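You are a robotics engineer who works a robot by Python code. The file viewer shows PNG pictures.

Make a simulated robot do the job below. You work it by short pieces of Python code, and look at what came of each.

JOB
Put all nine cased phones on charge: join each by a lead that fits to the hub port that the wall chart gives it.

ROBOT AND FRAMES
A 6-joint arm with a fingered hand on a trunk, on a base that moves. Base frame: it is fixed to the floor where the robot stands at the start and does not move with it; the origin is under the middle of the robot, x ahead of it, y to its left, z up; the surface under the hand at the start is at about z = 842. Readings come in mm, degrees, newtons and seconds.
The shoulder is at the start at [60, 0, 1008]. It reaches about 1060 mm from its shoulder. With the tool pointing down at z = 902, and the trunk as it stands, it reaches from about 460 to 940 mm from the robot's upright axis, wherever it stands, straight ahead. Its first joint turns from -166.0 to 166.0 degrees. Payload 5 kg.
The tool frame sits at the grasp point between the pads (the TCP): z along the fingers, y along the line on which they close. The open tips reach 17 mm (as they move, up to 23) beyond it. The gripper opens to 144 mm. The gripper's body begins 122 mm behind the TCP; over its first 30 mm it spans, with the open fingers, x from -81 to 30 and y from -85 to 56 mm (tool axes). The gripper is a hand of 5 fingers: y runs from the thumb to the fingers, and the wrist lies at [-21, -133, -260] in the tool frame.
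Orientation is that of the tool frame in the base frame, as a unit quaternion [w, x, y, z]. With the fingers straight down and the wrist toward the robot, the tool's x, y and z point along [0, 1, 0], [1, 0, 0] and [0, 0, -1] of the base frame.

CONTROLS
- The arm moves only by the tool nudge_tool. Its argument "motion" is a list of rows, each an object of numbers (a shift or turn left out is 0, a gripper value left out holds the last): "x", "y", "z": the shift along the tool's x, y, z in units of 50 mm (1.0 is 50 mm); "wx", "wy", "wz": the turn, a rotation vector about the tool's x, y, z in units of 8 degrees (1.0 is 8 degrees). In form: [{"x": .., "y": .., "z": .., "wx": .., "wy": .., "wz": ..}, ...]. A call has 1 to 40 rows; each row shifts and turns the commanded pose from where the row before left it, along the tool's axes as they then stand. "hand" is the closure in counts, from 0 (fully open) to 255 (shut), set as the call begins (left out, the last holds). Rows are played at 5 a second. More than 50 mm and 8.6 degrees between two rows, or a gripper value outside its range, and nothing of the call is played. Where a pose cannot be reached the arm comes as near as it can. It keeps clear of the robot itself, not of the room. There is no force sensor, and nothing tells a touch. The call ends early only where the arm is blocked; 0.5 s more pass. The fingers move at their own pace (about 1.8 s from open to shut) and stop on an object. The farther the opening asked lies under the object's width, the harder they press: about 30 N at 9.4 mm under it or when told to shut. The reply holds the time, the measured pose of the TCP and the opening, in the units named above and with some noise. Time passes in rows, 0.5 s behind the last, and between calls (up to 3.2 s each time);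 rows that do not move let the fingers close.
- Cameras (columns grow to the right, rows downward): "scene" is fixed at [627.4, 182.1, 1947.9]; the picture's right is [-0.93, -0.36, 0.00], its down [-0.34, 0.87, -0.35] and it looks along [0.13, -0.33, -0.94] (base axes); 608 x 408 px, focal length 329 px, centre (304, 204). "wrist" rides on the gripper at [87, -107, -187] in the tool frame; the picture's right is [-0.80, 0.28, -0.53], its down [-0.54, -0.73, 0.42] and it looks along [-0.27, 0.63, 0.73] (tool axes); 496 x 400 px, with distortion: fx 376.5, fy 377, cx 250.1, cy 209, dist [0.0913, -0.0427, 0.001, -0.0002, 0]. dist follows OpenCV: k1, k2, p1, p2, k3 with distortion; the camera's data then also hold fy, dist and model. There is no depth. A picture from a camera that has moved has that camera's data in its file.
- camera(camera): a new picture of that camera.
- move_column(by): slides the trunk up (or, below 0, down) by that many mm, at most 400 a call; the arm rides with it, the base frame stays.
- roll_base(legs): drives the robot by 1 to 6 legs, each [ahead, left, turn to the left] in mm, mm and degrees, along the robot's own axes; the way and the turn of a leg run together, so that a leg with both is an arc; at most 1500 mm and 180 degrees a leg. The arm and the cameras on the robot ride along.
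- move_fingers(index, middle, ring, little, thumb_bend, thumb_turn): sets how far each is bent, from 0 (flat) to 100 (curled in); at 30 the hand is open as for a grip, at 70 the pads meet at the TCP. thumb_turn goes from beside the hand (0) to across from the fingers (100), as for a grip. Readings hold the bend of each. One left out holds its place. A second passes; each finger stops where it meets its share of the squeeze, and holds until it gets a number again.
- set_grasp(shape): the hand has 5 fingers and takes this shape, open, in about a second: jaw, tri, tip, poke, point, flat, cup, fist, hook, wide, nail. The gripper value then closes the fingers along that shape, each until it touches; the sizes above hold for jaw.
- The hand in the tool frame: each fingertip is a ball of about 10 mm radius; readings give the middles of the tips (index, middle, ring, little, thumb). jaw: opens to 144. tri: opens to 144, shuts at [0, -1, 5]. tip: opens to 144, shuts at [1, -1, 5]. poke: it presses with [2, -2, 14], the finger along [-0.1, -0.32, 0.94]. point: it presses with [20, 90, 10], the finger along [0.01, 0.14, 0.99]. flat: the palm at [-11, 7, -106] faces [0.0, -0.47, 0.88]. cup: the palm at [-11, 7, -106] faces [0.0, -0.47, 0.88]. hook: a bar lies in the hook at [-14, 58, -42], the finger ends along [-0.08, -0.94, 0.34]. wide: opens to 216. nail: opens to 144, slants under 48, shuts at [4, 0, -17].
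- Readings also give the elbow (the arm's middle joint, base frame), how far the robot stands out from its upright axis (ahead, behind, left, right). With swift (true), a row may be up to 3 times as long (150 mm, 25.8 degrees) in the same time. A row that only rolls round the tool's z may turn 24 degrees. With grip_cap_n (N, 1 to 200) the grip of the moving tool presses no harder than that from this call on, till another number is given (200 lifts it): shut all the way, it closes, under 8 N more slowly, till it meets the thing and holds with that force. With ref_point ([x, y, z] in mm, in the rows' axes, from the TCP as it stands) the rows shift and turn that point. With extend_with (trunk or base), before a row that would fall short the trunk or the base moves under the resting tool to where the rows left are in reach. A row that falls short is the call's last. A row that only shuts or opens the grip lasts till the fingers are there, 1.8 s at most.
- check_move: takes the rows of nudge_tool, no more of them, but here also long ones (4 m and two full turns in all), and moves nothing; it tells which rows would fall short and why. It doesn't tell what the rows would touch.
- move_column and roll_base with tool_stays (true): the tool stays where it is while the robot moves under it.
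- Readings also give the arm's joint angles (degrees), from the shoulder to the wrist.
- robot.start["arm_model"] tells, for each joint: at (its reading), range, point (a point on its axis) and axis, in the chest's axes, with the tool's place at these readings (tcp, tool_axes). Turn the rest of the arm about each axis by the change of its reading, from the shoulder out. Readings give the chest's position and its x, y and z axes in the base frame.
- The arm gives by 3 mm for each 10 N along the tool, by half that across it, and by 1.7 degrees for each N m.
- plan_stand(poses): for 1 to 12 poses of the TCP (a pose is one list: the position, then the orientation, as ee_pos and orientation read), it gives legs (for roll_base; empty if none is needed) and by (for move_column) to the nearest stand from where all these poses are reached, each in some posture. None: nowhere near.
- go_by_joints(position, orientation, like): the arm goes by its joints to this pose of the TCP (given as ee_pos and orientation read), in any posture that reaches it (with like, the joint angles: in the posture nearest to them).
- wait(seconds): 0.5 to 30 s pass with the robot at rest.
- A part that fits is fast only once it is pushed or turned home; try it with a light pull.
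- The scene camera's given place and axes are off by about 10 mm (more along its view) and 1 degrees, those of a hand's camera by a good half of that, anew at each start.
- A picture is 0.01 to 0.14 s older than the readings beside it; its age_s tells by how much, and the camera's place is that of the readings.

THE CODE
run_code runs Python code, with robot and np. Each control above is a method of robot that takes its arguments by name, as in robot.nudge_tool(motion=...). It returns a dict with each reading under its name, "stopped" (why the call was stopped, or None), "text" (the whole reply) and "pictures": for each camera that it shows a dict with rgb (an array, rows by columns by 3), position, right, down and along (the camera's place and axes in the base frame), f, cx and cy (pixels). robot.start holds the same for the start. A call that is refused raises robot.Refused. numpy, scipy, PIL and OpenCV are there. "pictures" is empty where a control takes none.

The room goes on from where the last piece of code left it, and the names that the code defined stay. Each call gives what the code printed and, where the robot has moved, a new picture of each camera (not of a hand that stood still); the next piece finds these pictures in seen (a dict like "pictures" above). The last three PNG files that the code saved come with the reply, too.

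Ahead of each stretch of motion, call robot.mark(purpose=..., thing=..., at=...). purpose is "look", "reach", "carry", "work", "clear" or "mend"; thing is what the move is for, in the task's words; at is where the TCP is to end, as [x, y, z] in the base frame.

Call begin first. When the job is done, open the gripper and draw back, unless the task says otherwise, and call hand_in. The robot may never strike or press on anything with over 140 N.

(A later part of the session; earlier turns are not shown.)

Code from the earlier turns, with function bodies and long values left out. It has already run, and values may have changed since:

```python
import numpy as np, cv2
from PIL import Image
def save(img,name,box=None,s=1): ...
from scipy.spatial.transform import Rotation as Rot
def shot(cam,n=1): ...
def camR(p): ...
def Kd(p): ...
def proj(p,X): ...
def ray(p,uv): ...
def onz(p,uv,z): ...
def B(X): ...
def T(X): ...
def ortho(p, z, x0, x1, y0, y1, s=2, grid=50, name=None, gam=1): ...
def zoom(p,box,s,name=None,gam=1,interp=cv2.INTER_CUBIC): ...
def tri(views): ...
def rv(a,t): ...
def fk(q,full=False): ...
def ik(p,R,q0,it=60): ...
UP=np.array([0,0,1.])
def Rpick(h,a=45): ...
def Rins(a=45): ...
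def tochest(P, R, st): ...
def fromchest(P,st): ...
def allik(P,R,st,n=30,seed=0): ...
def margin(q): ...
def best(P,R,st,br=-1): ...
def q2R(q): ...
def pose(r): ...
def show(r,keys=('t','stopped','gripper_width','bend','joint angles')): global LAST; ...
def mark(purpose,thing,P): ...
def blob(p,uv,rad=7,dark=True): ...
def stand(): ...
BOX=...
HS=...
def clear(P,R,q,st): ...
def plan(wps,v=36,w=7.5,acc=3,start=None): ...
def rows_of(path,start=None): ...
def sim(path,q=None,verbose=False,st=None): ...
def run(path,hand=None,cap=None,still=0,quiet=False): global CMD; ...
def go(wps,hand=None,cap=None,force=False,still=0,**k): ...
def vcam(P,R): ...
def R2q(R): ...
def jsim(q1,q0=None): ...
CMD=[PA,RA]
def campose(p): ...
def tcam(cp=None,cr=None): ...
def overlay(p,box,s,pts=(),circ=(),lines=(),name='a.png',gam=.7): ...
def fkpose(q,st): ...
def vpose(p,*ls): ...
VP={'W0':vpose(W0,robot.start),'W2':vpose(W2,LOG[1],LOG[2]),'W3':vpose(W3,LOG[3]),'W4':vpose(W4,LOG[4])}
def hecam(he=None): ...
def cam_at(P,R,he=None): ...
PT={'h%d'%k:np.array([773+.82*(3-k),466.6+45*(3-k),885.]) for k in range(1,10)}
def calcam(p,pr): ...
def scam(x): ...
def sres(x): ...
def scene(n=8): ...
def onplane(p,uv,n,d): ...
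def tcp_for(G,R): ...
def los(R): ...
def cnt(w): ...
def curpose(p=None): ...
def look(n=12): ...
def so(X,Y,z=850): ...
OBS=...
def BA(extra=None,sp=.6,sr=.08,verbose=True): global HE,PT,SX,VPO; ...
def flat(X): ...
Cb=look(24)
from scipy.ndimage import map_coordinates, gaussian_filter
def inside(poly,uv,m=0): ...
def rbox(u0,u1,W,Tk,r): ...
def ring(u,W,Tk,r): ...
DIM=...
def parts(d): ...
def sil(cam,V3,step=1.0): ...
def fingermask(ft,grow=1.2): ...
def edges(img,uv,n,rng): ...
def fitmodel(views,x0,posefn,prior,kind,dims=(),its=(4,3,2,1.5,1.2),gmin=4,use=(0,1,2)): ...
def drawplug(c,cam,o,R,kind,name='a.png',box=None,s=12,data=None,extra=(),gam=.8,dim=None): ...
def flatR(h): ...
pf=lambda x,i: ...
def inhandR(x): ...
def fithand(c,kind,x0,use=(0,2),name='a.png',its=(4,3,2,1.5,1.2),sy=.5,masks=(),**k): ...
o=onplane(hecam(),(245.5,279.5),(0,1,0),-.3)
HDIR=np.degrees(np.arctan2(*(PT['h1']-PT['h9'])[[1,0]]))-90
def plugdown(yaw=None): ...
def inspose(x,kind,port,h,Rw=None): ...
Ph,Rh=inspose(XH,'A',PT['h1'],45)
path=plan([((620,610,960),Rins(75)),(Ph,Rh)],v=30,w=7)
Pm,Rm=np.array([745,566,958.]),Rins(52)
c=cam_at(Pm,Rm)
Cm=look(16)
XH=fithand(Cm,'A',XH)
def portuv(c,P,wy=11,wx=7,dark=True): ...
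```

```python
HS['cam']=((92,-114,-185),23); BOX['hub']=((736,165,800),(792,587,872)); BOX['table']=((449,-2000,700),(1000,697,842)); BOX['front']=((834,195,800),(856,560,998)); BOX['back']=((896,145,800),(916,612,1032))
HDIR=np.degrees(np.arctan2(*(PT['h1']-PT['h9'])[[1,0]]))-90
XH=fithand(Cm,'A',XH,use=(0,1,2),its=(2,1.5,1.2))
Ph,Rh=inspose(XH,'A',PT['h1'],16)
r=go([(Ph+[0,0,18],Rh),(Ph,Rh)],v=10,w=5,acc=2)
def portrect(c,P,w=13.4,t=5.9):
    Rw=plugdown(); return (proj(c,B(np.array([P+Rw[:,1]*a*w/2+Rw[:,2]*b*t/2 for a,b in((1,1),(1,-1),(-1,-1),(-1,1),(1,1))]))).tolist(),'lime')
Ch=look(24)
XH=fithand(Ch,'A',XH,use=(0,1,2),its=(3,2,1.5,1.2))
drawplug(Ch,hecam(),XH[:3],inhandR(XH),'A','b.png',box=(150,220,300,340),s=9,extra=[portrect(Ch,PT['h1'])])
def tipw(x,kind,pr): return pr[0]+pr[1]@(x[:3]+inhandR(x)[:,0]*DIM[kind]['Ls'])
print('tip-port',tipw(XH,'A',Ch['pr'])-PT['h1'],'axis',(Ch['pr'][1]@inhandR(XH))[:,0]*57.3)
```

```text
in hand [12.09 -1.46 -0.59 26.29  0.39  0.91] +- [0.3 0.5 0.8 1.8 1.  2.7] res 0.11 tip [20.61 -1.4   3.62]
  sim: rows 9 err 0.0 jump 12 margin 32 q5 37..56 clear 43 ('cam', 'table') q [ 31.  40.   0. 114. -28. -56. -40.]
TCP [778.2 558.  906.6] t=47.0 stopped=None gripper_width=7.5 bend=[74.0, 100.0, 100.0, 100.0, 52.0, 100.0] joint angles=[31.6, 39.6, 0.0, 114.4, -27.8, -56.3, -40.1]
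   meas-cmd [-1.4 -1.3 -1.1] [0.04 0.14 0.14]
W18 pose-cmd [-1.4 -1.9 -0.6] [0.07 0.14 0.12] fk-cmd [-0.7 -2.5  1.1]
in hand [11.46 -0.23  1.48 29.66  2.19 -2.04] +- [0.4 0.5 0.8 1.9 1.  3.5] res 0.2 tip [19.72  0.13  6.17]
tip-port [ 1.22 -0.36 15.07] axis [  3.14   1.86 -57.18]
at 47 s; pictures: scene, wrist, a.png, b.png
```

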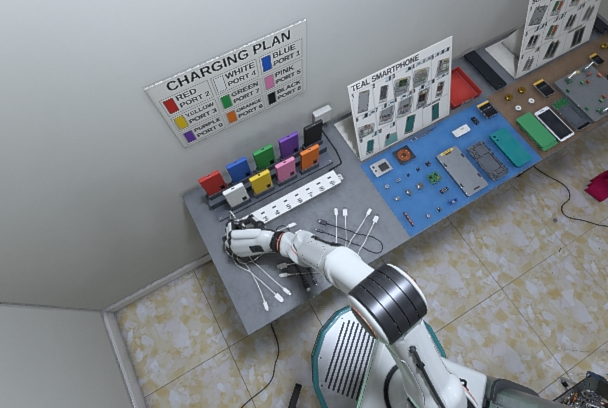

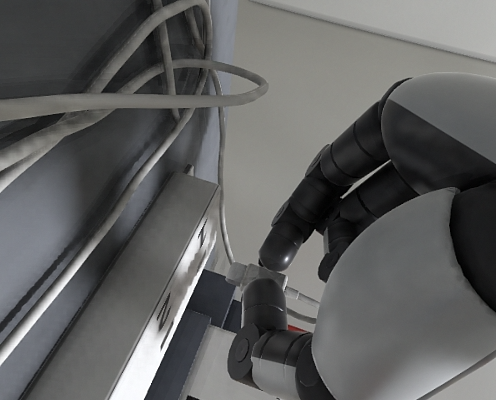

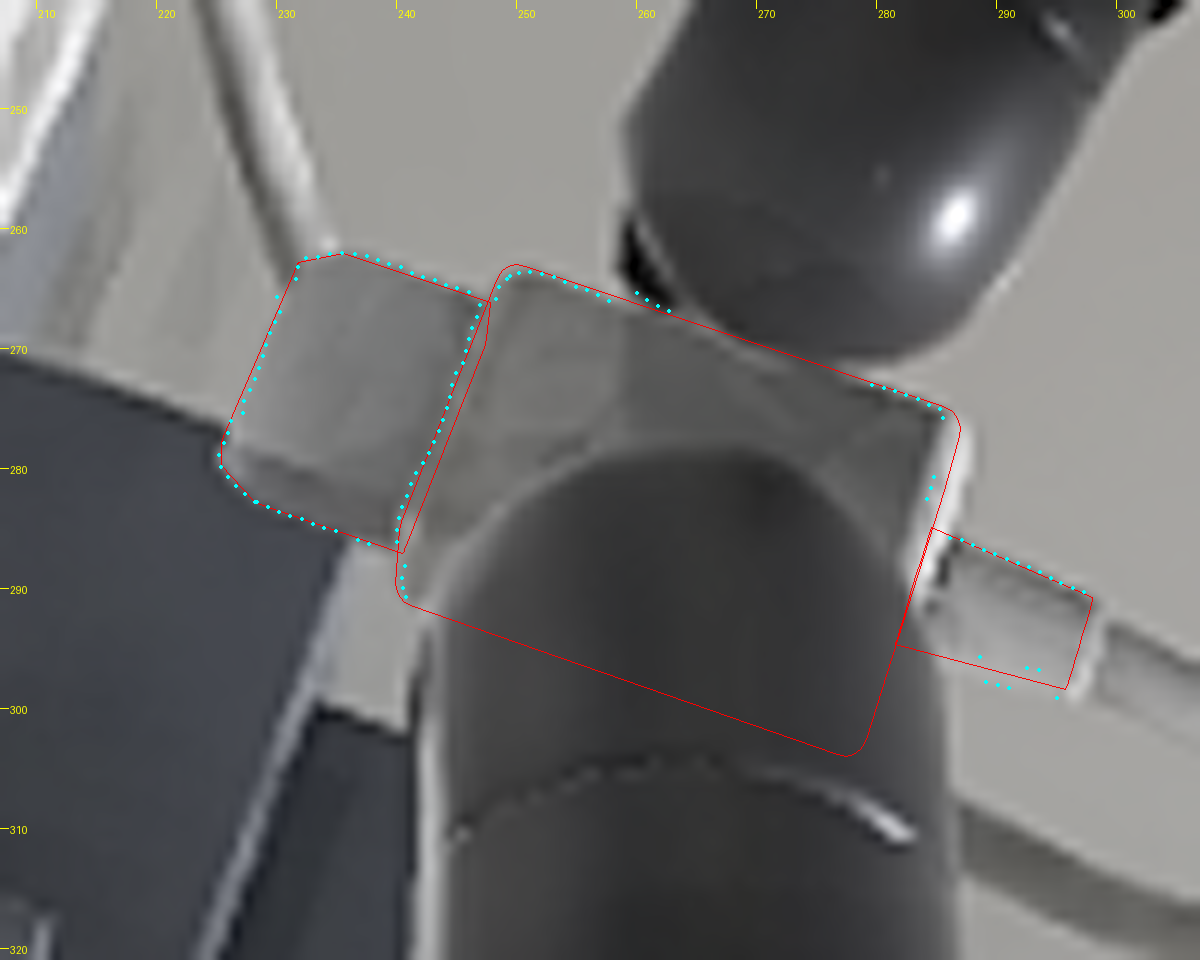

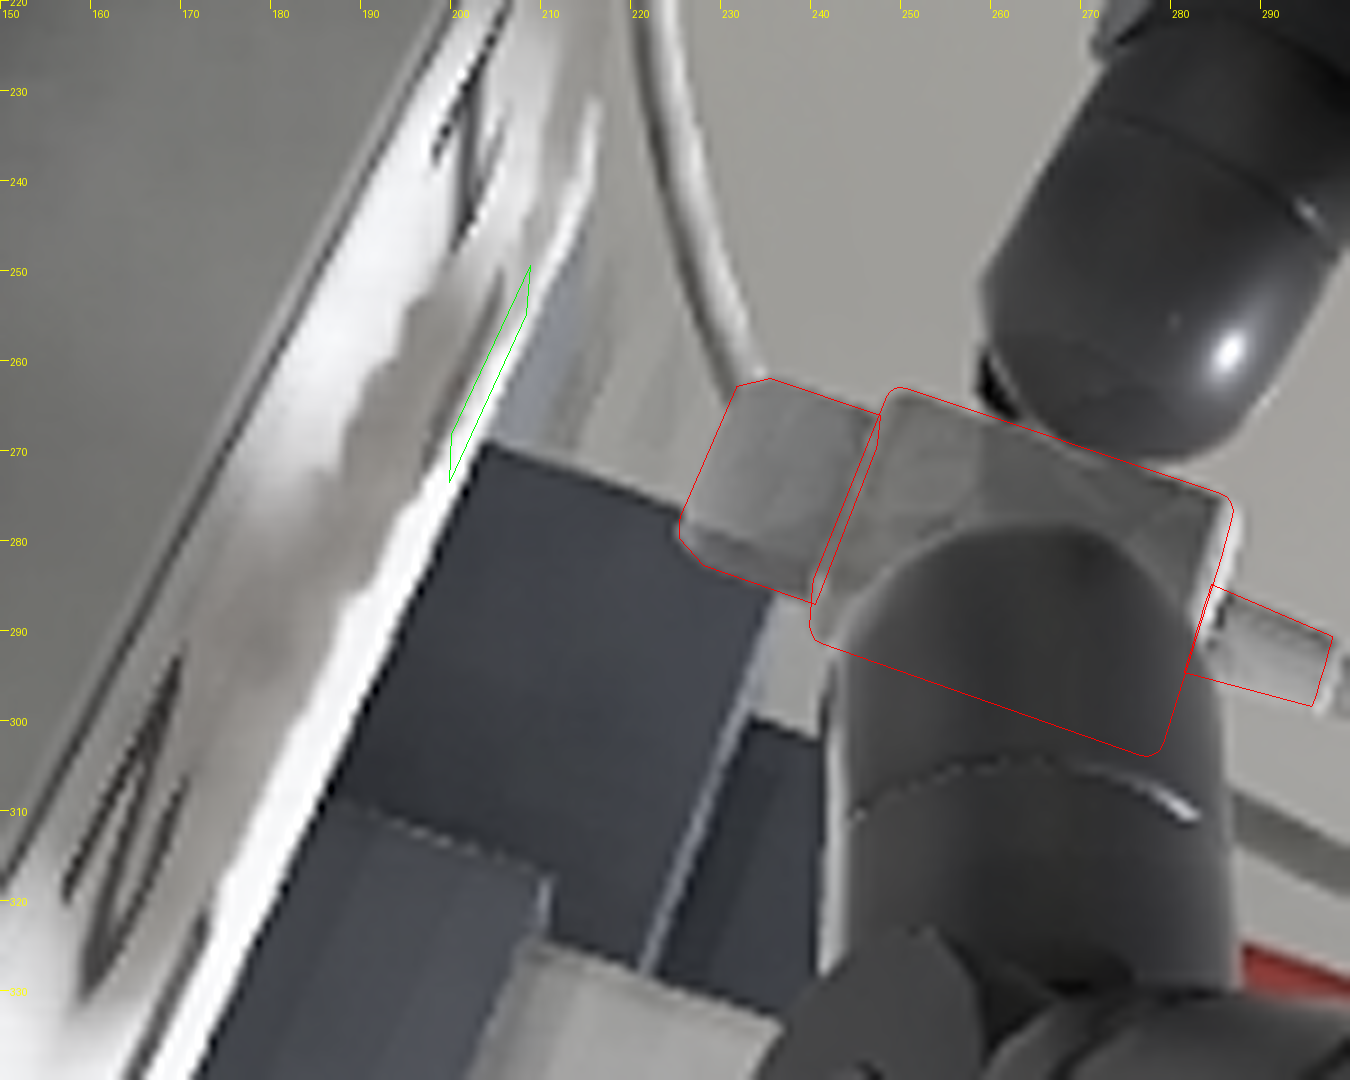

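```python
def edges(img,uv,n,rng):
    ts=np.arange(-rng-1,rng+1.01,.25); P=uv[:,None]+ts[None,:,None]*n[:,None]; tn=np.c_[-n[:,1],n[:,0]]
    pr=sum(np.stack([map_coordinates(img[...,c],[(P+k*tn[:,None])[...,1]-.5,(P+k*tn[:,None])[...,0]-.5],order=3,prefilter=False,mode='nearest') for c in range(3)],-1) for k in(-.7,0,.7))/3
    g=np.linalg.norm(pr[:,4:]-pr[:,:-4],axis=-1)/np.sqrt(3); tt=ts[2:-2]
    loc=np.zeros_like(g,bool); loc[:,1:-1]=(g[:,1:-1]>=g[:,:-2])&(g[:,1:-1]>=g[:,2:])
    loc&=g>.4*g.max(1,keepdims=True)
    sc=np.where(loc,np.minimum(g,30)**.5*np.exp(-.5*((tt-.15)/(rng*.6))**2),0); j=np.clip(sc.argmax(1),1,len(tt)-2); k=np.arange(len(j))
    den=g[k,j-1]-2*g[k,j]+g[k,j+1]; off=np.clip(.5*(g[k,j-1]-g[k,j+1])/np.where(den<-1e-6,den,-1e-6),-.5,.5)
    return tt[j]+off*.25,g[k,j]*(np.abs(tt[j])<=rng)*(sc.max(1)>0)
XH=fithand(Ch,'A',[12.09,-1.46,-.59,26.3,.4,.9],use=(0,1,2),its=(1.5,1.2,1.2))
overlay(Ch,(110,215,230,400),8,lines=[portrect(Ch,PT['h%d'%k]) for k in(1,2)],name='b.png',gam=1.2)
ortho(Ch,PT['h1'][2]-1.7,720,810,490,595,11,grid=10,name='c.png')
```

```text
in hand [12.06 -1.57 -0.93 24.66 -0.36 -1.38] +- [0.4 0.5 0.8 2.  1.1 3.4] res 0.13 tip [20.69 -1.63  3.03]
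at 47 s; pictures: a.png, b.png, c.png
```

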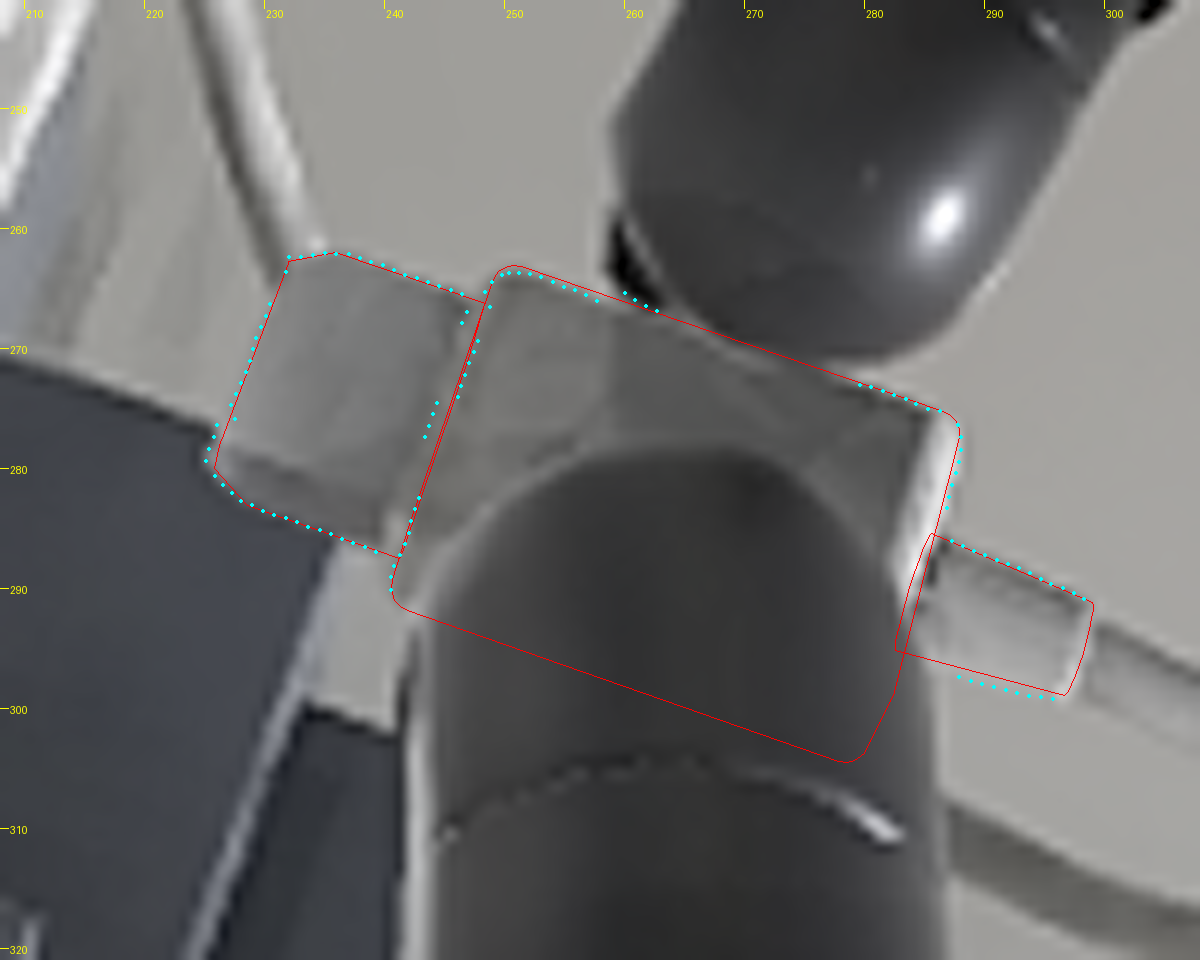

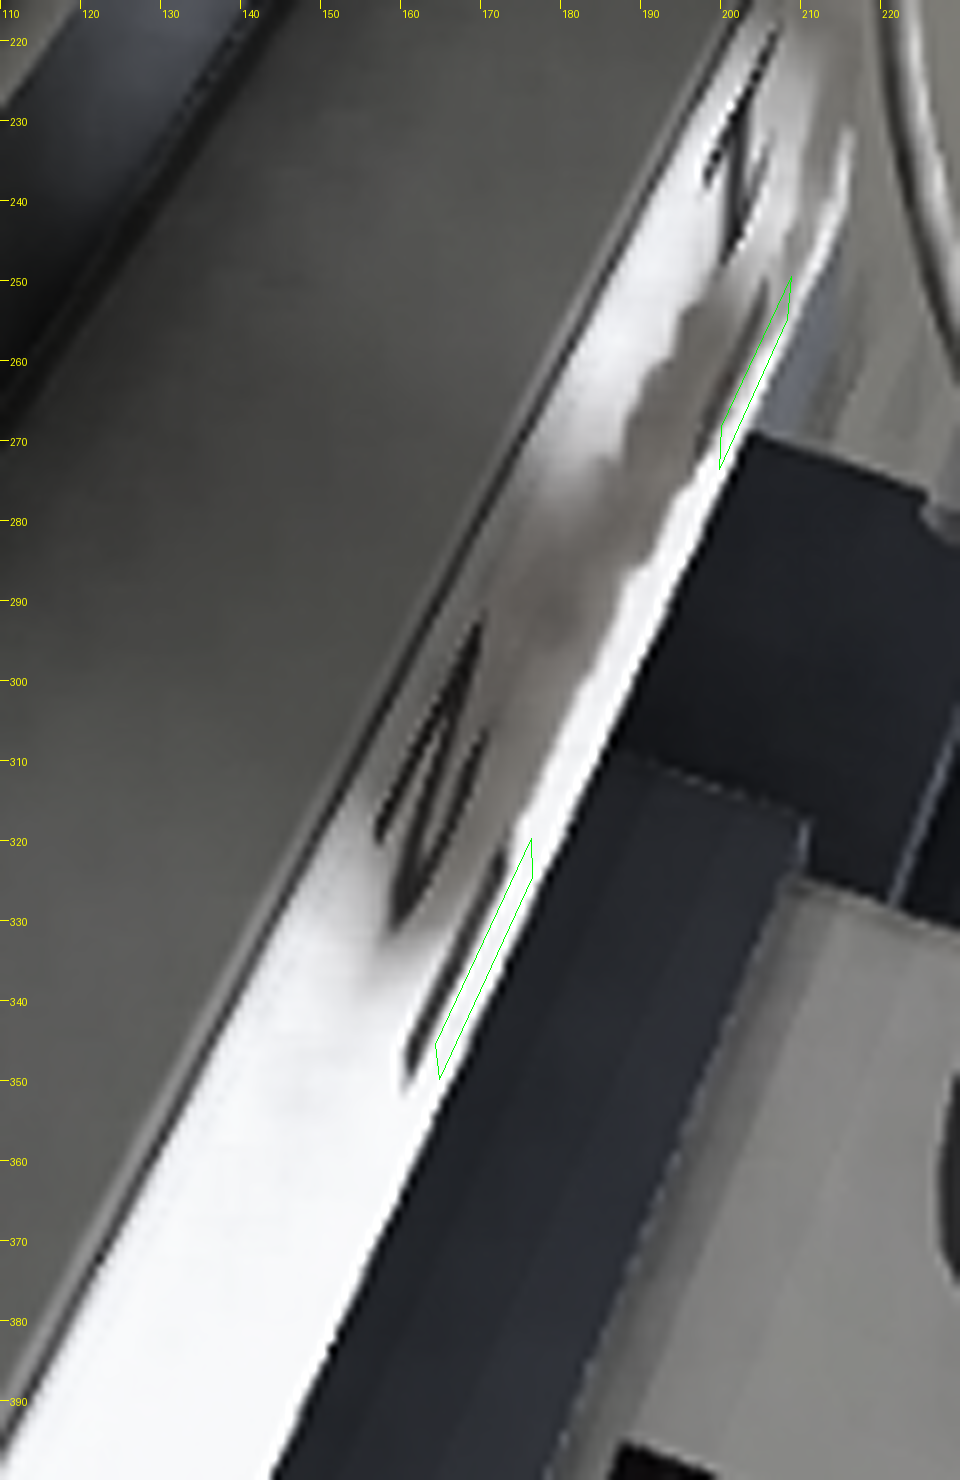

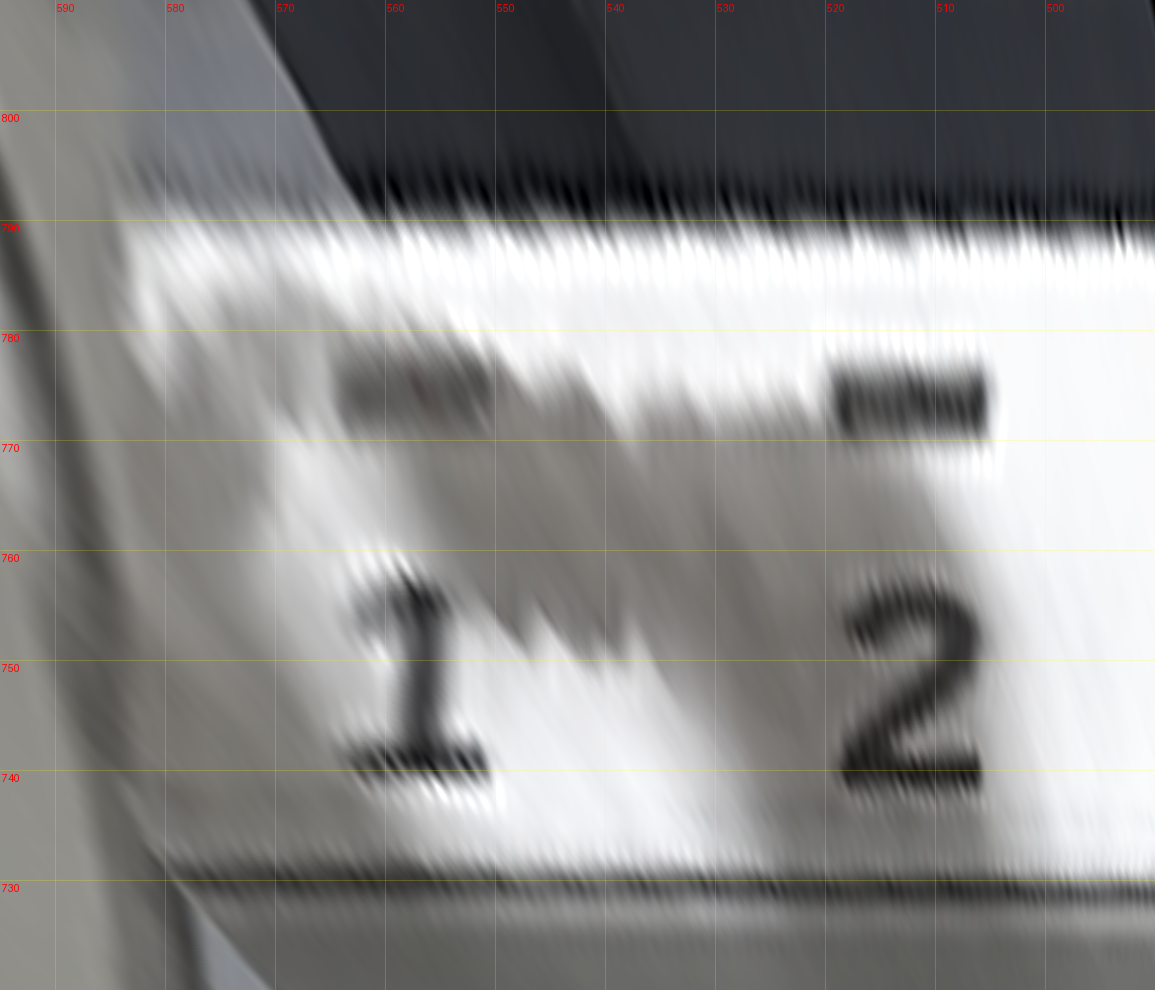

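```python
z_=PT['h1'][2]-1.7
OBS+=[(Ch['key'],'h1',proj(Ch,B([774.2,557.4,z_])),.35),(Ch['key'],'h2',proj(Ch,B([773.3,512.3,z_])),.3)]
BA(flat,verbose=False); print(PT['h1'],PT['h9'],PT['corner'],VPO[Ch['key']][0]-VP[Ch['key']][0])
XH=fithand(Ch,'A',XH,use=(0,1,2),its=(1.5,1.2,1.2))
def aim(c,x,kind,port,h,pr=None,Rw=None):
    "commanded pose that puts the tip h above the port, allowing for the offset between measured and commanded pose"
    pr=pr or c['pr']; P,R=inspose(x,kind,port,h,Rw); dR=c['cmd'][1]@pr[1].T
    return P+(c['cmd'][0]-pr[0]),dR@R
pr=VPO[Ch['key']]
print('tip-port',tipw(XH,'A',pr)-PT['h1'],'axis',(pr[1]@inhandR(XH))[:,0]*57.3)
XU=XH.copy(); XU[3:]=[25.5,0,0]; XU[:3]=XH[:3]+inhandR(XH)[:,0]*9.5-inhandR(XU)[:,0]*9.5
mark('work','hub plug into port 1',aim(Ch,XU,'A',PT['h1'],-9,pr)[0])
r=go([aim(Ch,XU,'A',PT['h1'],5,pr),aim(Ch,XU,'A',PT['h1'],-3,pr)],v=3.5,w=2,acc=2)
Ci=look(16)
drawplug(Ci,hecam(),XH[:3],inhandR(XH),'A','b.png',box=(190,230,310,330),s=11,extra=[portrect(Ci,PT['h1'])])
print('tip-port',tipw(XH,'A',Ci['pr'])-PT['h1'],r['fingertips'])
```

```text
HE [-0.63  1.37 11.71  0.26  0.25 -0.03] +- [0.62 0.67 0.77 0.13 0.13 0.11] cost 21.8
[773.93 557.76 870.83] [767.59 197.78 870.84] [449.46 697.06 840.43] [-0.07  0.26  0.61]
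in hand [11.99 -1.54 -1.18 24.44 -0.41 -0.59] +- [0.4 0.5 0.8 1.9 1.1 3.2] res 0.14 tip [20.63 -1.61  2.75]
tip-port [-2.57 -1.87 17.24] axis [ -1.99  -0.74 -57.26]
  sim: rows 7 err 0.0 jump 1 margin 33 q5 57..59 clear 19 ('cam', 'table') q [ 31.  43.   0. 113. -23. -59. -43.]
TCP [782.6 560.1 888.4] t=48.8 stopped=None gripper_width=7.3 bend=[74.0, 100.0, 100.0, 100.0, 53.0, 100.0] joint angles=[30.7, 42.9, 0.0, 113.7, -22.6, -59.3, -43.1]
   meas-cmd [ 0.8 -0.8  0.8] [-0.12 -0.17 -0.03]
W19 pose-cmd [-0.4 -1.3  1.8] [-0.04 -0.19 -0.02] fk-cmd [-1.3 -0.1  2.1]
tip-port [ 1.19  0.34 -1.2 ] [[4.1, 14.1, -14.3], [-12.5, -2.8, -82.7], [-35.2, -5.7, -92.1], [-51.4, -8.2, -100.2], [5.5, -16.9, -17.9]]
at 49 s; pictures: scene, wrist, a.png, b.png
```

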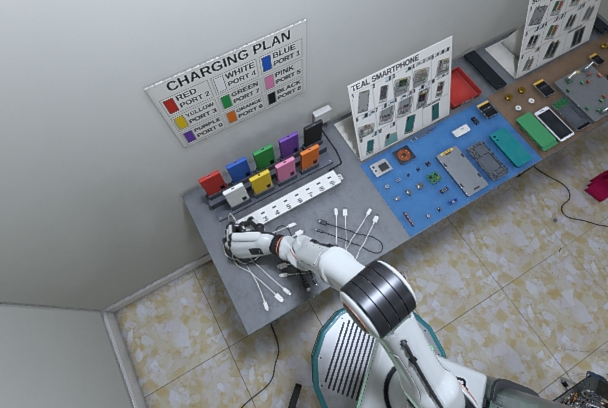

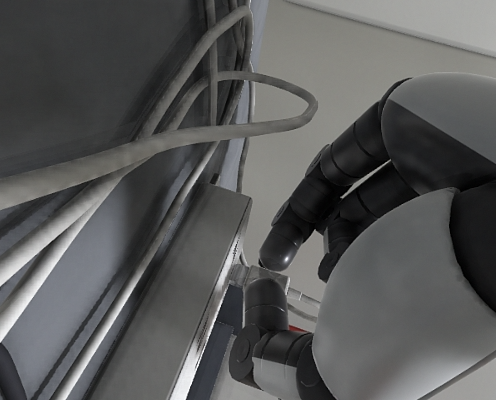

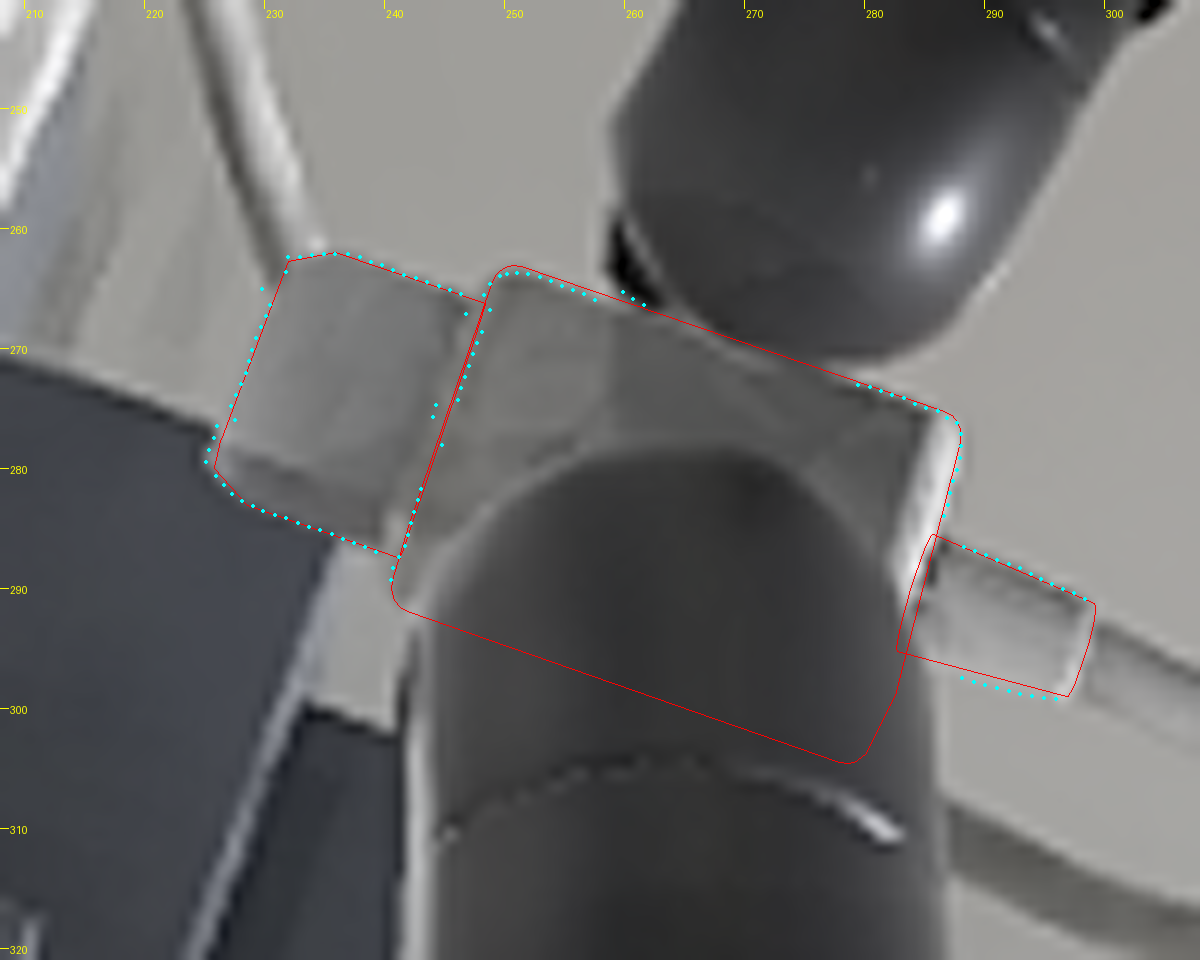

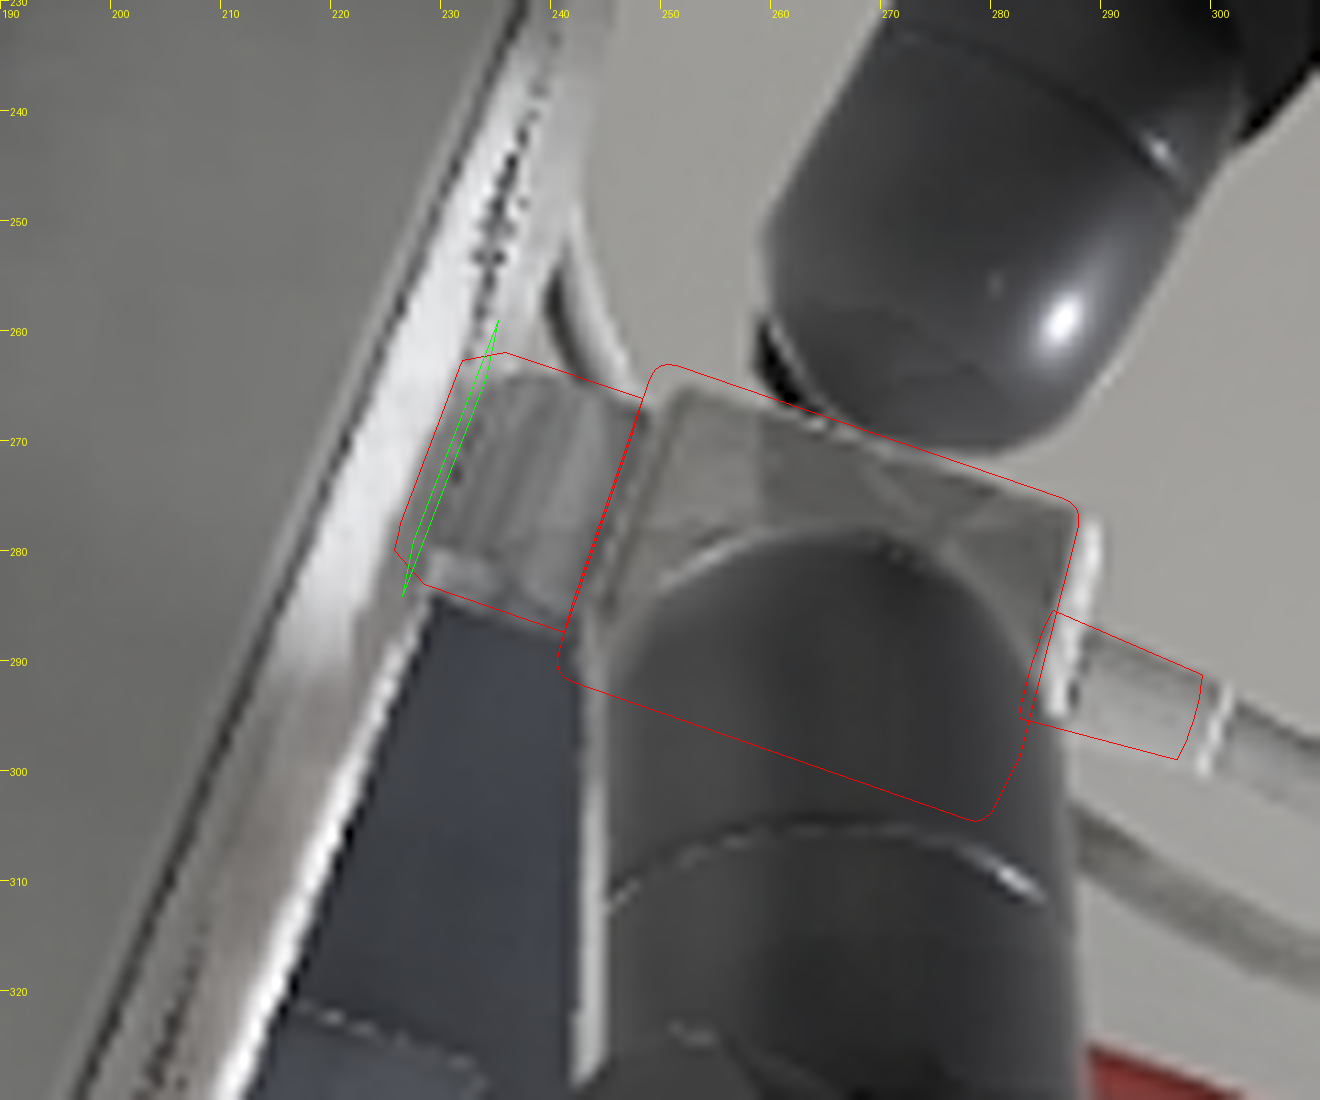

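```python
P0=CMD[0].copy()
r=go([(P0+[0,0,3.5],None),(P0+[-2.0,-.3,3.5],None),(P0+[-2.0,-.3,-.5],None)],v=2.2,w=2,acc=1)
Ci2=look(16)
drawplug(Ci2,hecam(),XH[:3],inhandR(XH),'A','b.png',box=(190,230,310,330),s=11,extra=[portrect(Ci2,PT['h1'])])
print('tip-port',tipw(XH,'A',Ci2['pr'])-PT['h1'],r['fingertips'])
```

```text
sim: rows 5 err 0.0 jump 0 margin 33 q5 59..59 clear 18 ('cam', 'table') q [ 31.  43.   0. 114. -23. -59. -43.]
TCP [779.6 560.8 886.2] t=50.3 stopped=None gripper_width=7.6 bend=[74.0, 100.0, 100.0, 100.0, 53.0, 100.0] joint angles=[30.7, 43.0, 0.0, 114.0, -22.3, -59.6, -43.3]
   meas-cmd [-0.2  0.2 -0.9] [-0.09 -0.15  0.12]
W20 pose-cmd [-0.5 -0.3 -0.5] [-0.04 -0.15  0.07] fk-cmd [-1.4 -0.3  0.5]
tip-port [-0.89  1.04 -4.08] [[4.7, 14.1, -14.9], [-12.5, -2.8, -82.7], [-35.6, -6.0, -91.6], [-51.4, -8.2, -100.2], [5.5, -16.9, -17.9]]
at 50 s; pictures: scene, wrist, b.png
```

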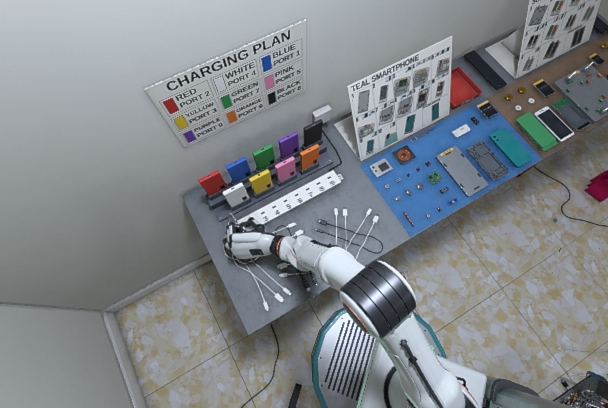

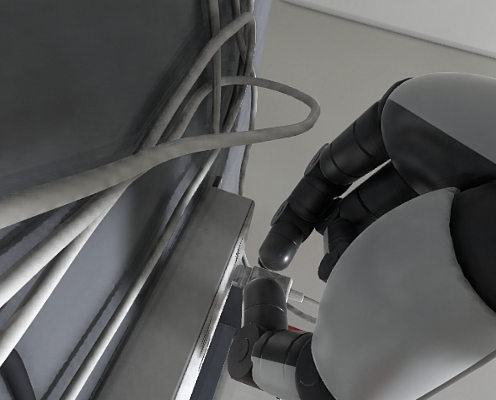

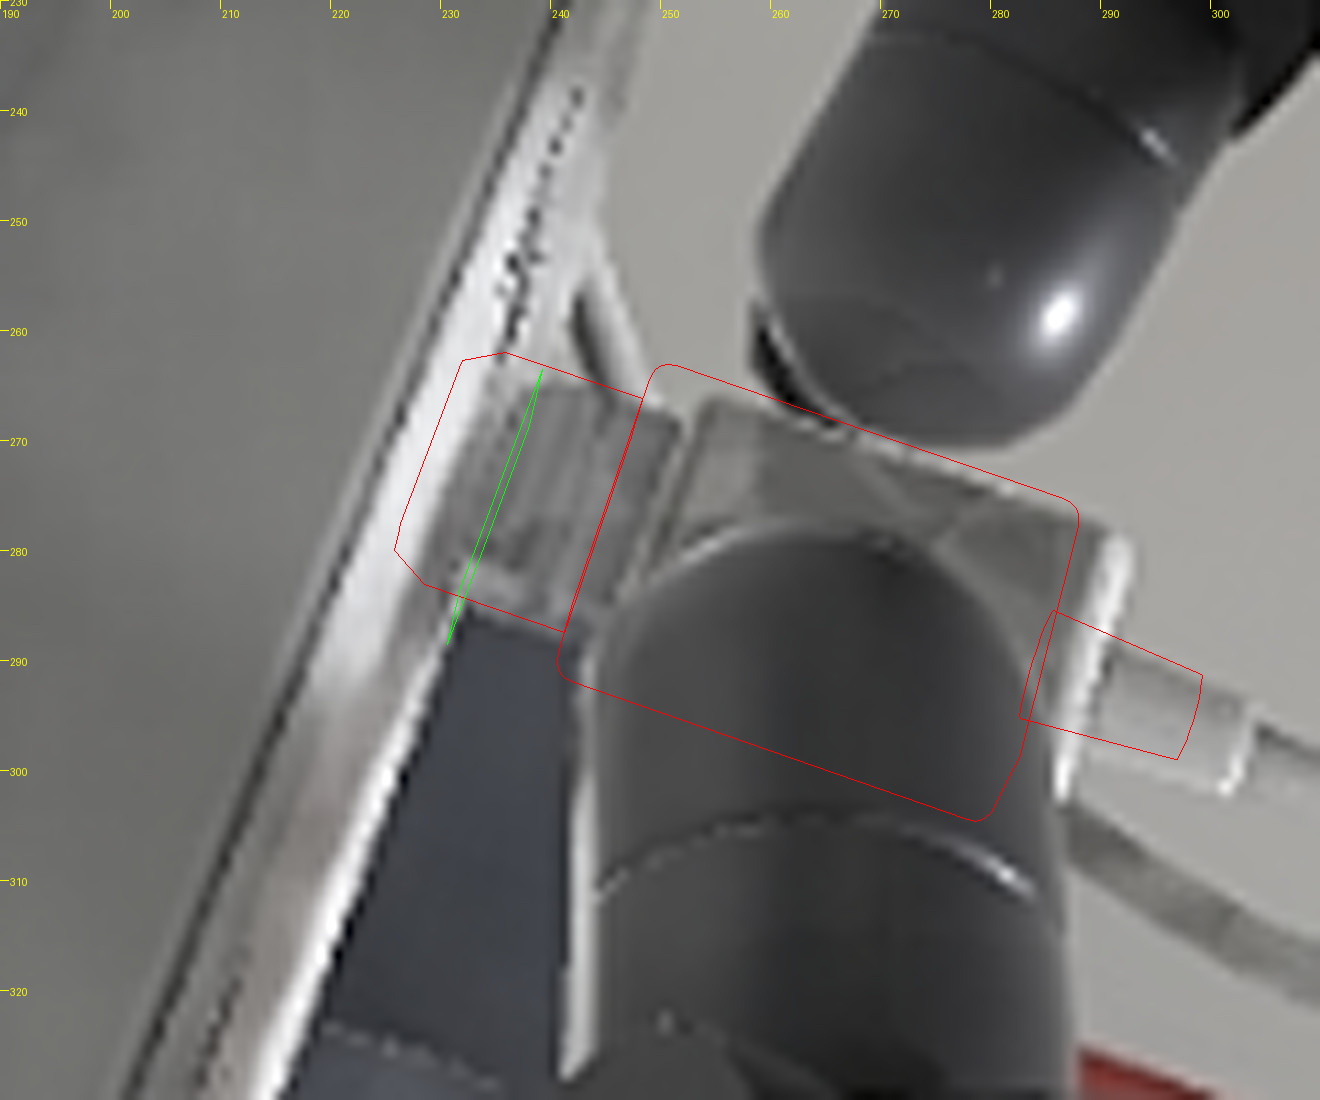

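```python
def hubpt(dx,dy,dz=0): Rw=plugdown(); return PT['h1']+Rw[:,1]*dy-Rw[:,2]*dx*np.sign(-Rw[0,2])+UP*dz
def hubwire(c):
    L=[[(-37.2,28.2,-30),(-37.2,28.2,-.4),(18,28.2,-.4),(18,-100,-.4)],[(-37.2,28.2,-.4),(-37.2,-100,-.4)]]
    return [(proj(c,B(np.array([hubpt(*a)*(1-t)+hubpt(*b)*t for a,b in zip(l[:-1],l[1:]) for t in np.linspace(0,1,8)]))).tolist(),'red') for l in L]
ims=[]
for c in (calcam(Ch,VPO[Ch['key']]),calcam(Ci,Ci['pr']),calcam(Ci2,Ci2['pr'])):
    m=proj(c,B(hubpt(-37.2,28.2,-5))).astype(int); print(m)
    ims.append(np.array(overlay(c,(m[0]-30,m[1]-20,m[0]+25,m[1]+25),10,lines=hubwire(c),name=None,gam=.8)))
Image.fromarray(np.hstack(ims)).save('a.png')
c=calcam(Cm,VPO[Cm['key']]); overlay(c,(110,225,200,330),10,lines=hubwire(c)+[portrect(c,PT['h1'])],name='b.png',gam=.8)
overlay(Ci2,(165,180,275,400),7,name='c.png',gam=1)
```

```text
[213 181]
[246 190]
[250 195]
at 50 s; pictures: a.png, b.png, c.png
```

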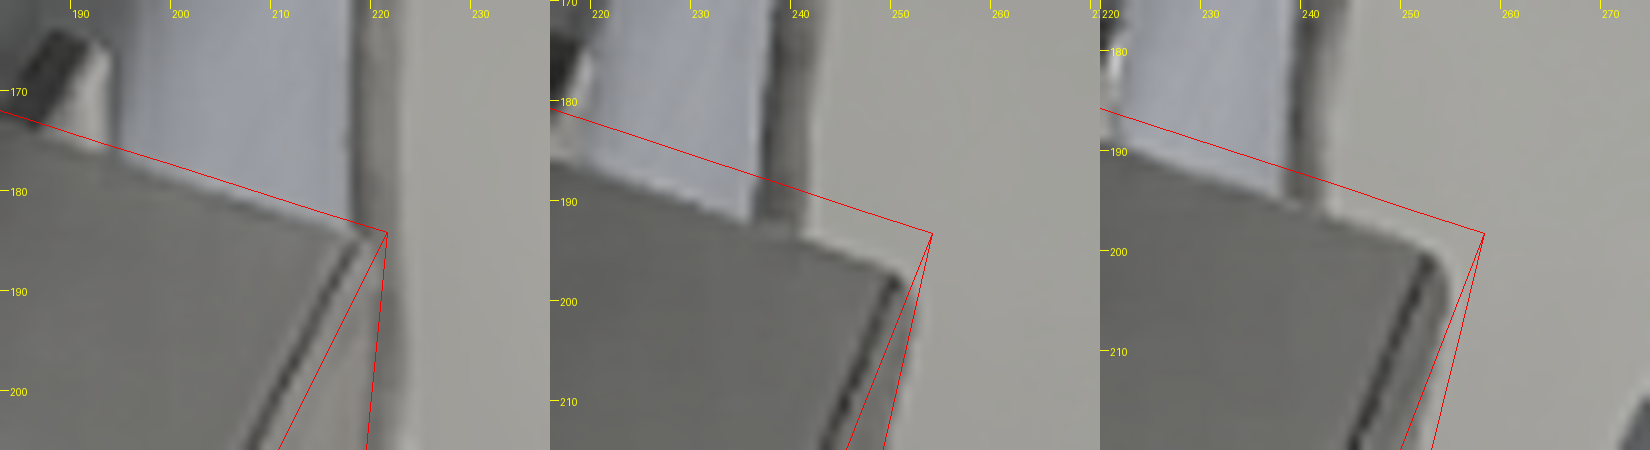

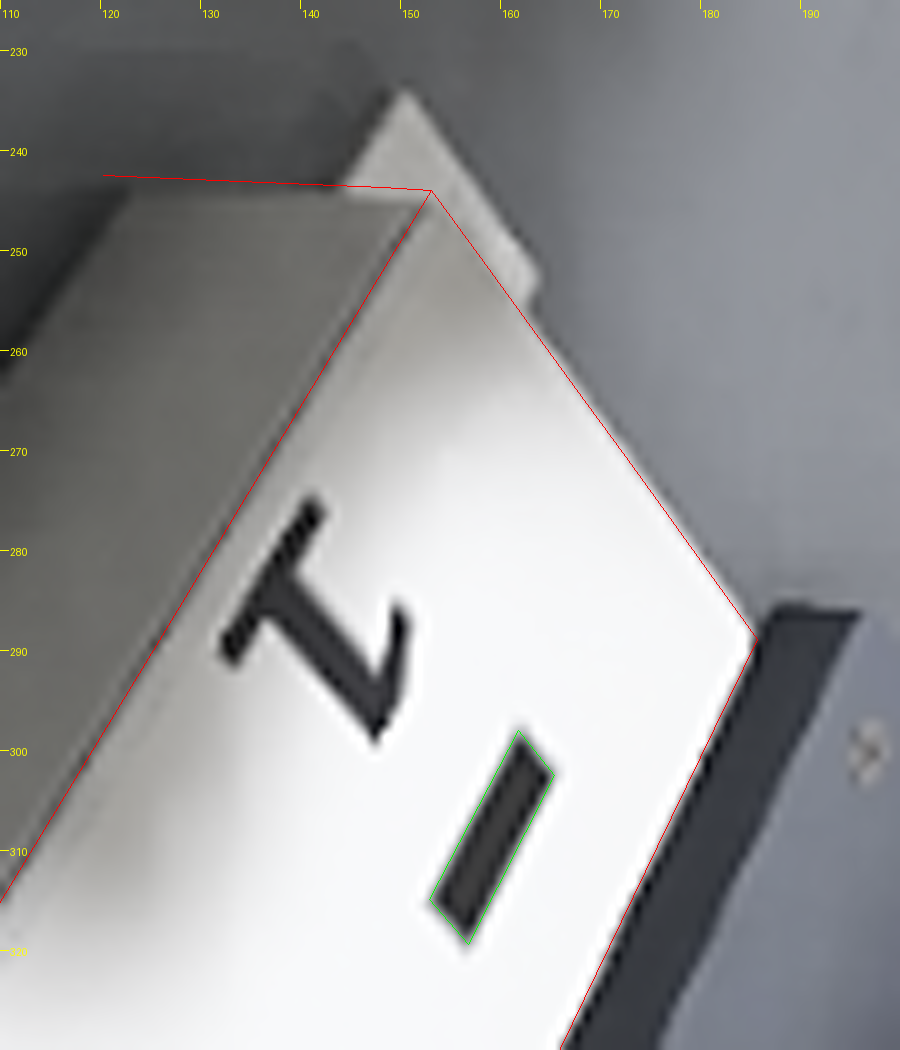

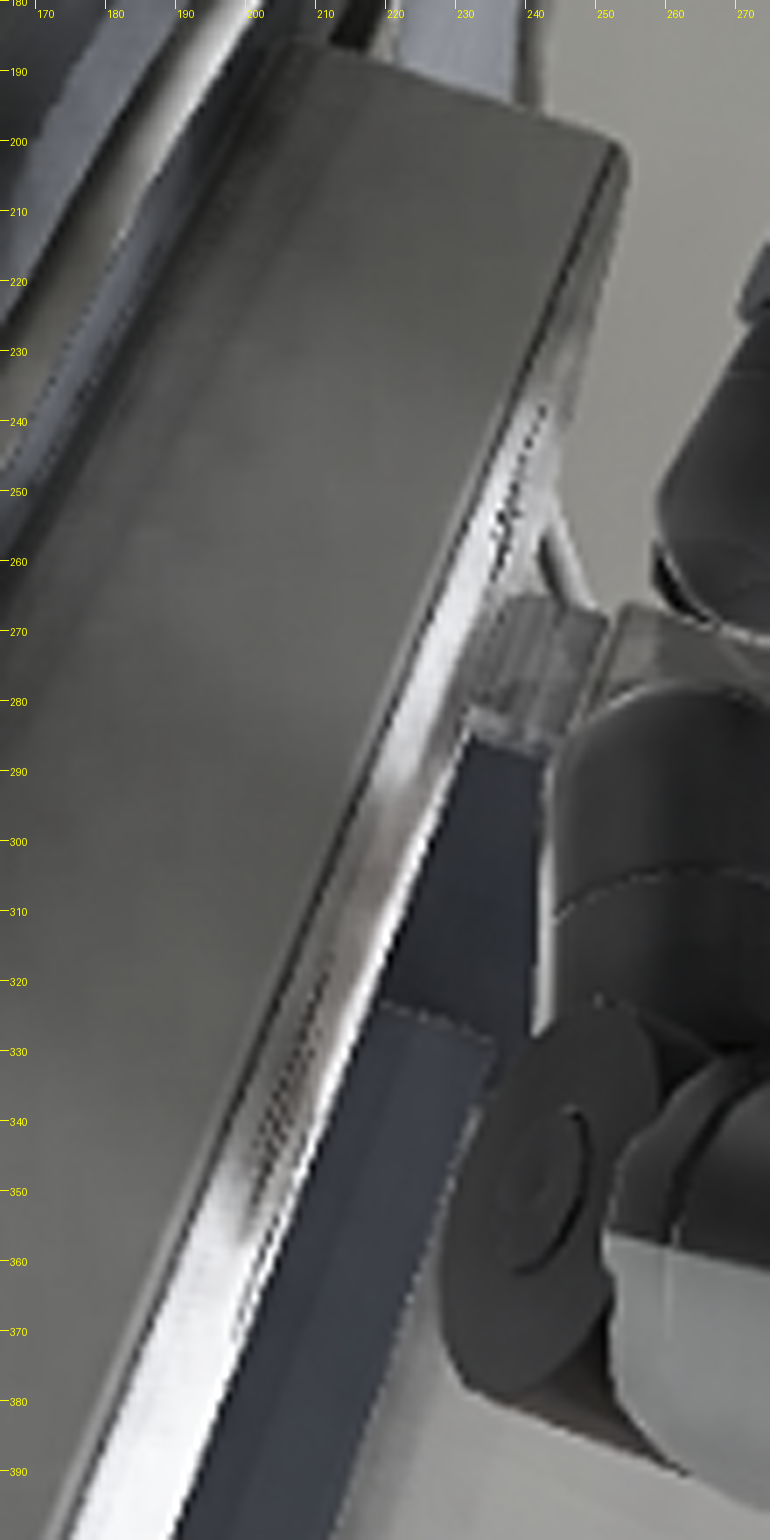

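```python
ims=[]
for c in (calcam(Ch,VPO[Ch['key']]),calcam(Ci,Ci['pr']),calcam(Ci2,Ci2['pr'])):
    m=proj(c,B(PT['h2'])).astype(int); print(proj(c,B(PT['h2'])))
    ims.append(np.array(overlay(c,(m[0]-22,m[1]-45,m[0]+18,m[1]+25),14,lines=[portrect(c,PT['h2'])],name=None,gam=1.3)))
Image.fromarray(np.hstack(ims)).save('a.png')
X2=XH.copy(); X2[:3]-=inhandR(XH)[:,0]*2.8
X2=fithand(Ci2,'A',X2,use=(0,1,2),its=(2,1.5,1.2),name='b.png',masks=[np.array([[200,240],[247,240],[228,300],[200,300.]])])
```

```text
[167.25 334.79]
[200.89 349.83]
[205.78 354.59]
in hand [ 8.47 -1.11 -0.88 25.52  0.68 -0.49] +- [0.5 0.7 1.1 3.6 2.  3.5] res 0.19 tip [17.04 -1.    3.21]
at 50 s; pictures: a.png, b.png
```

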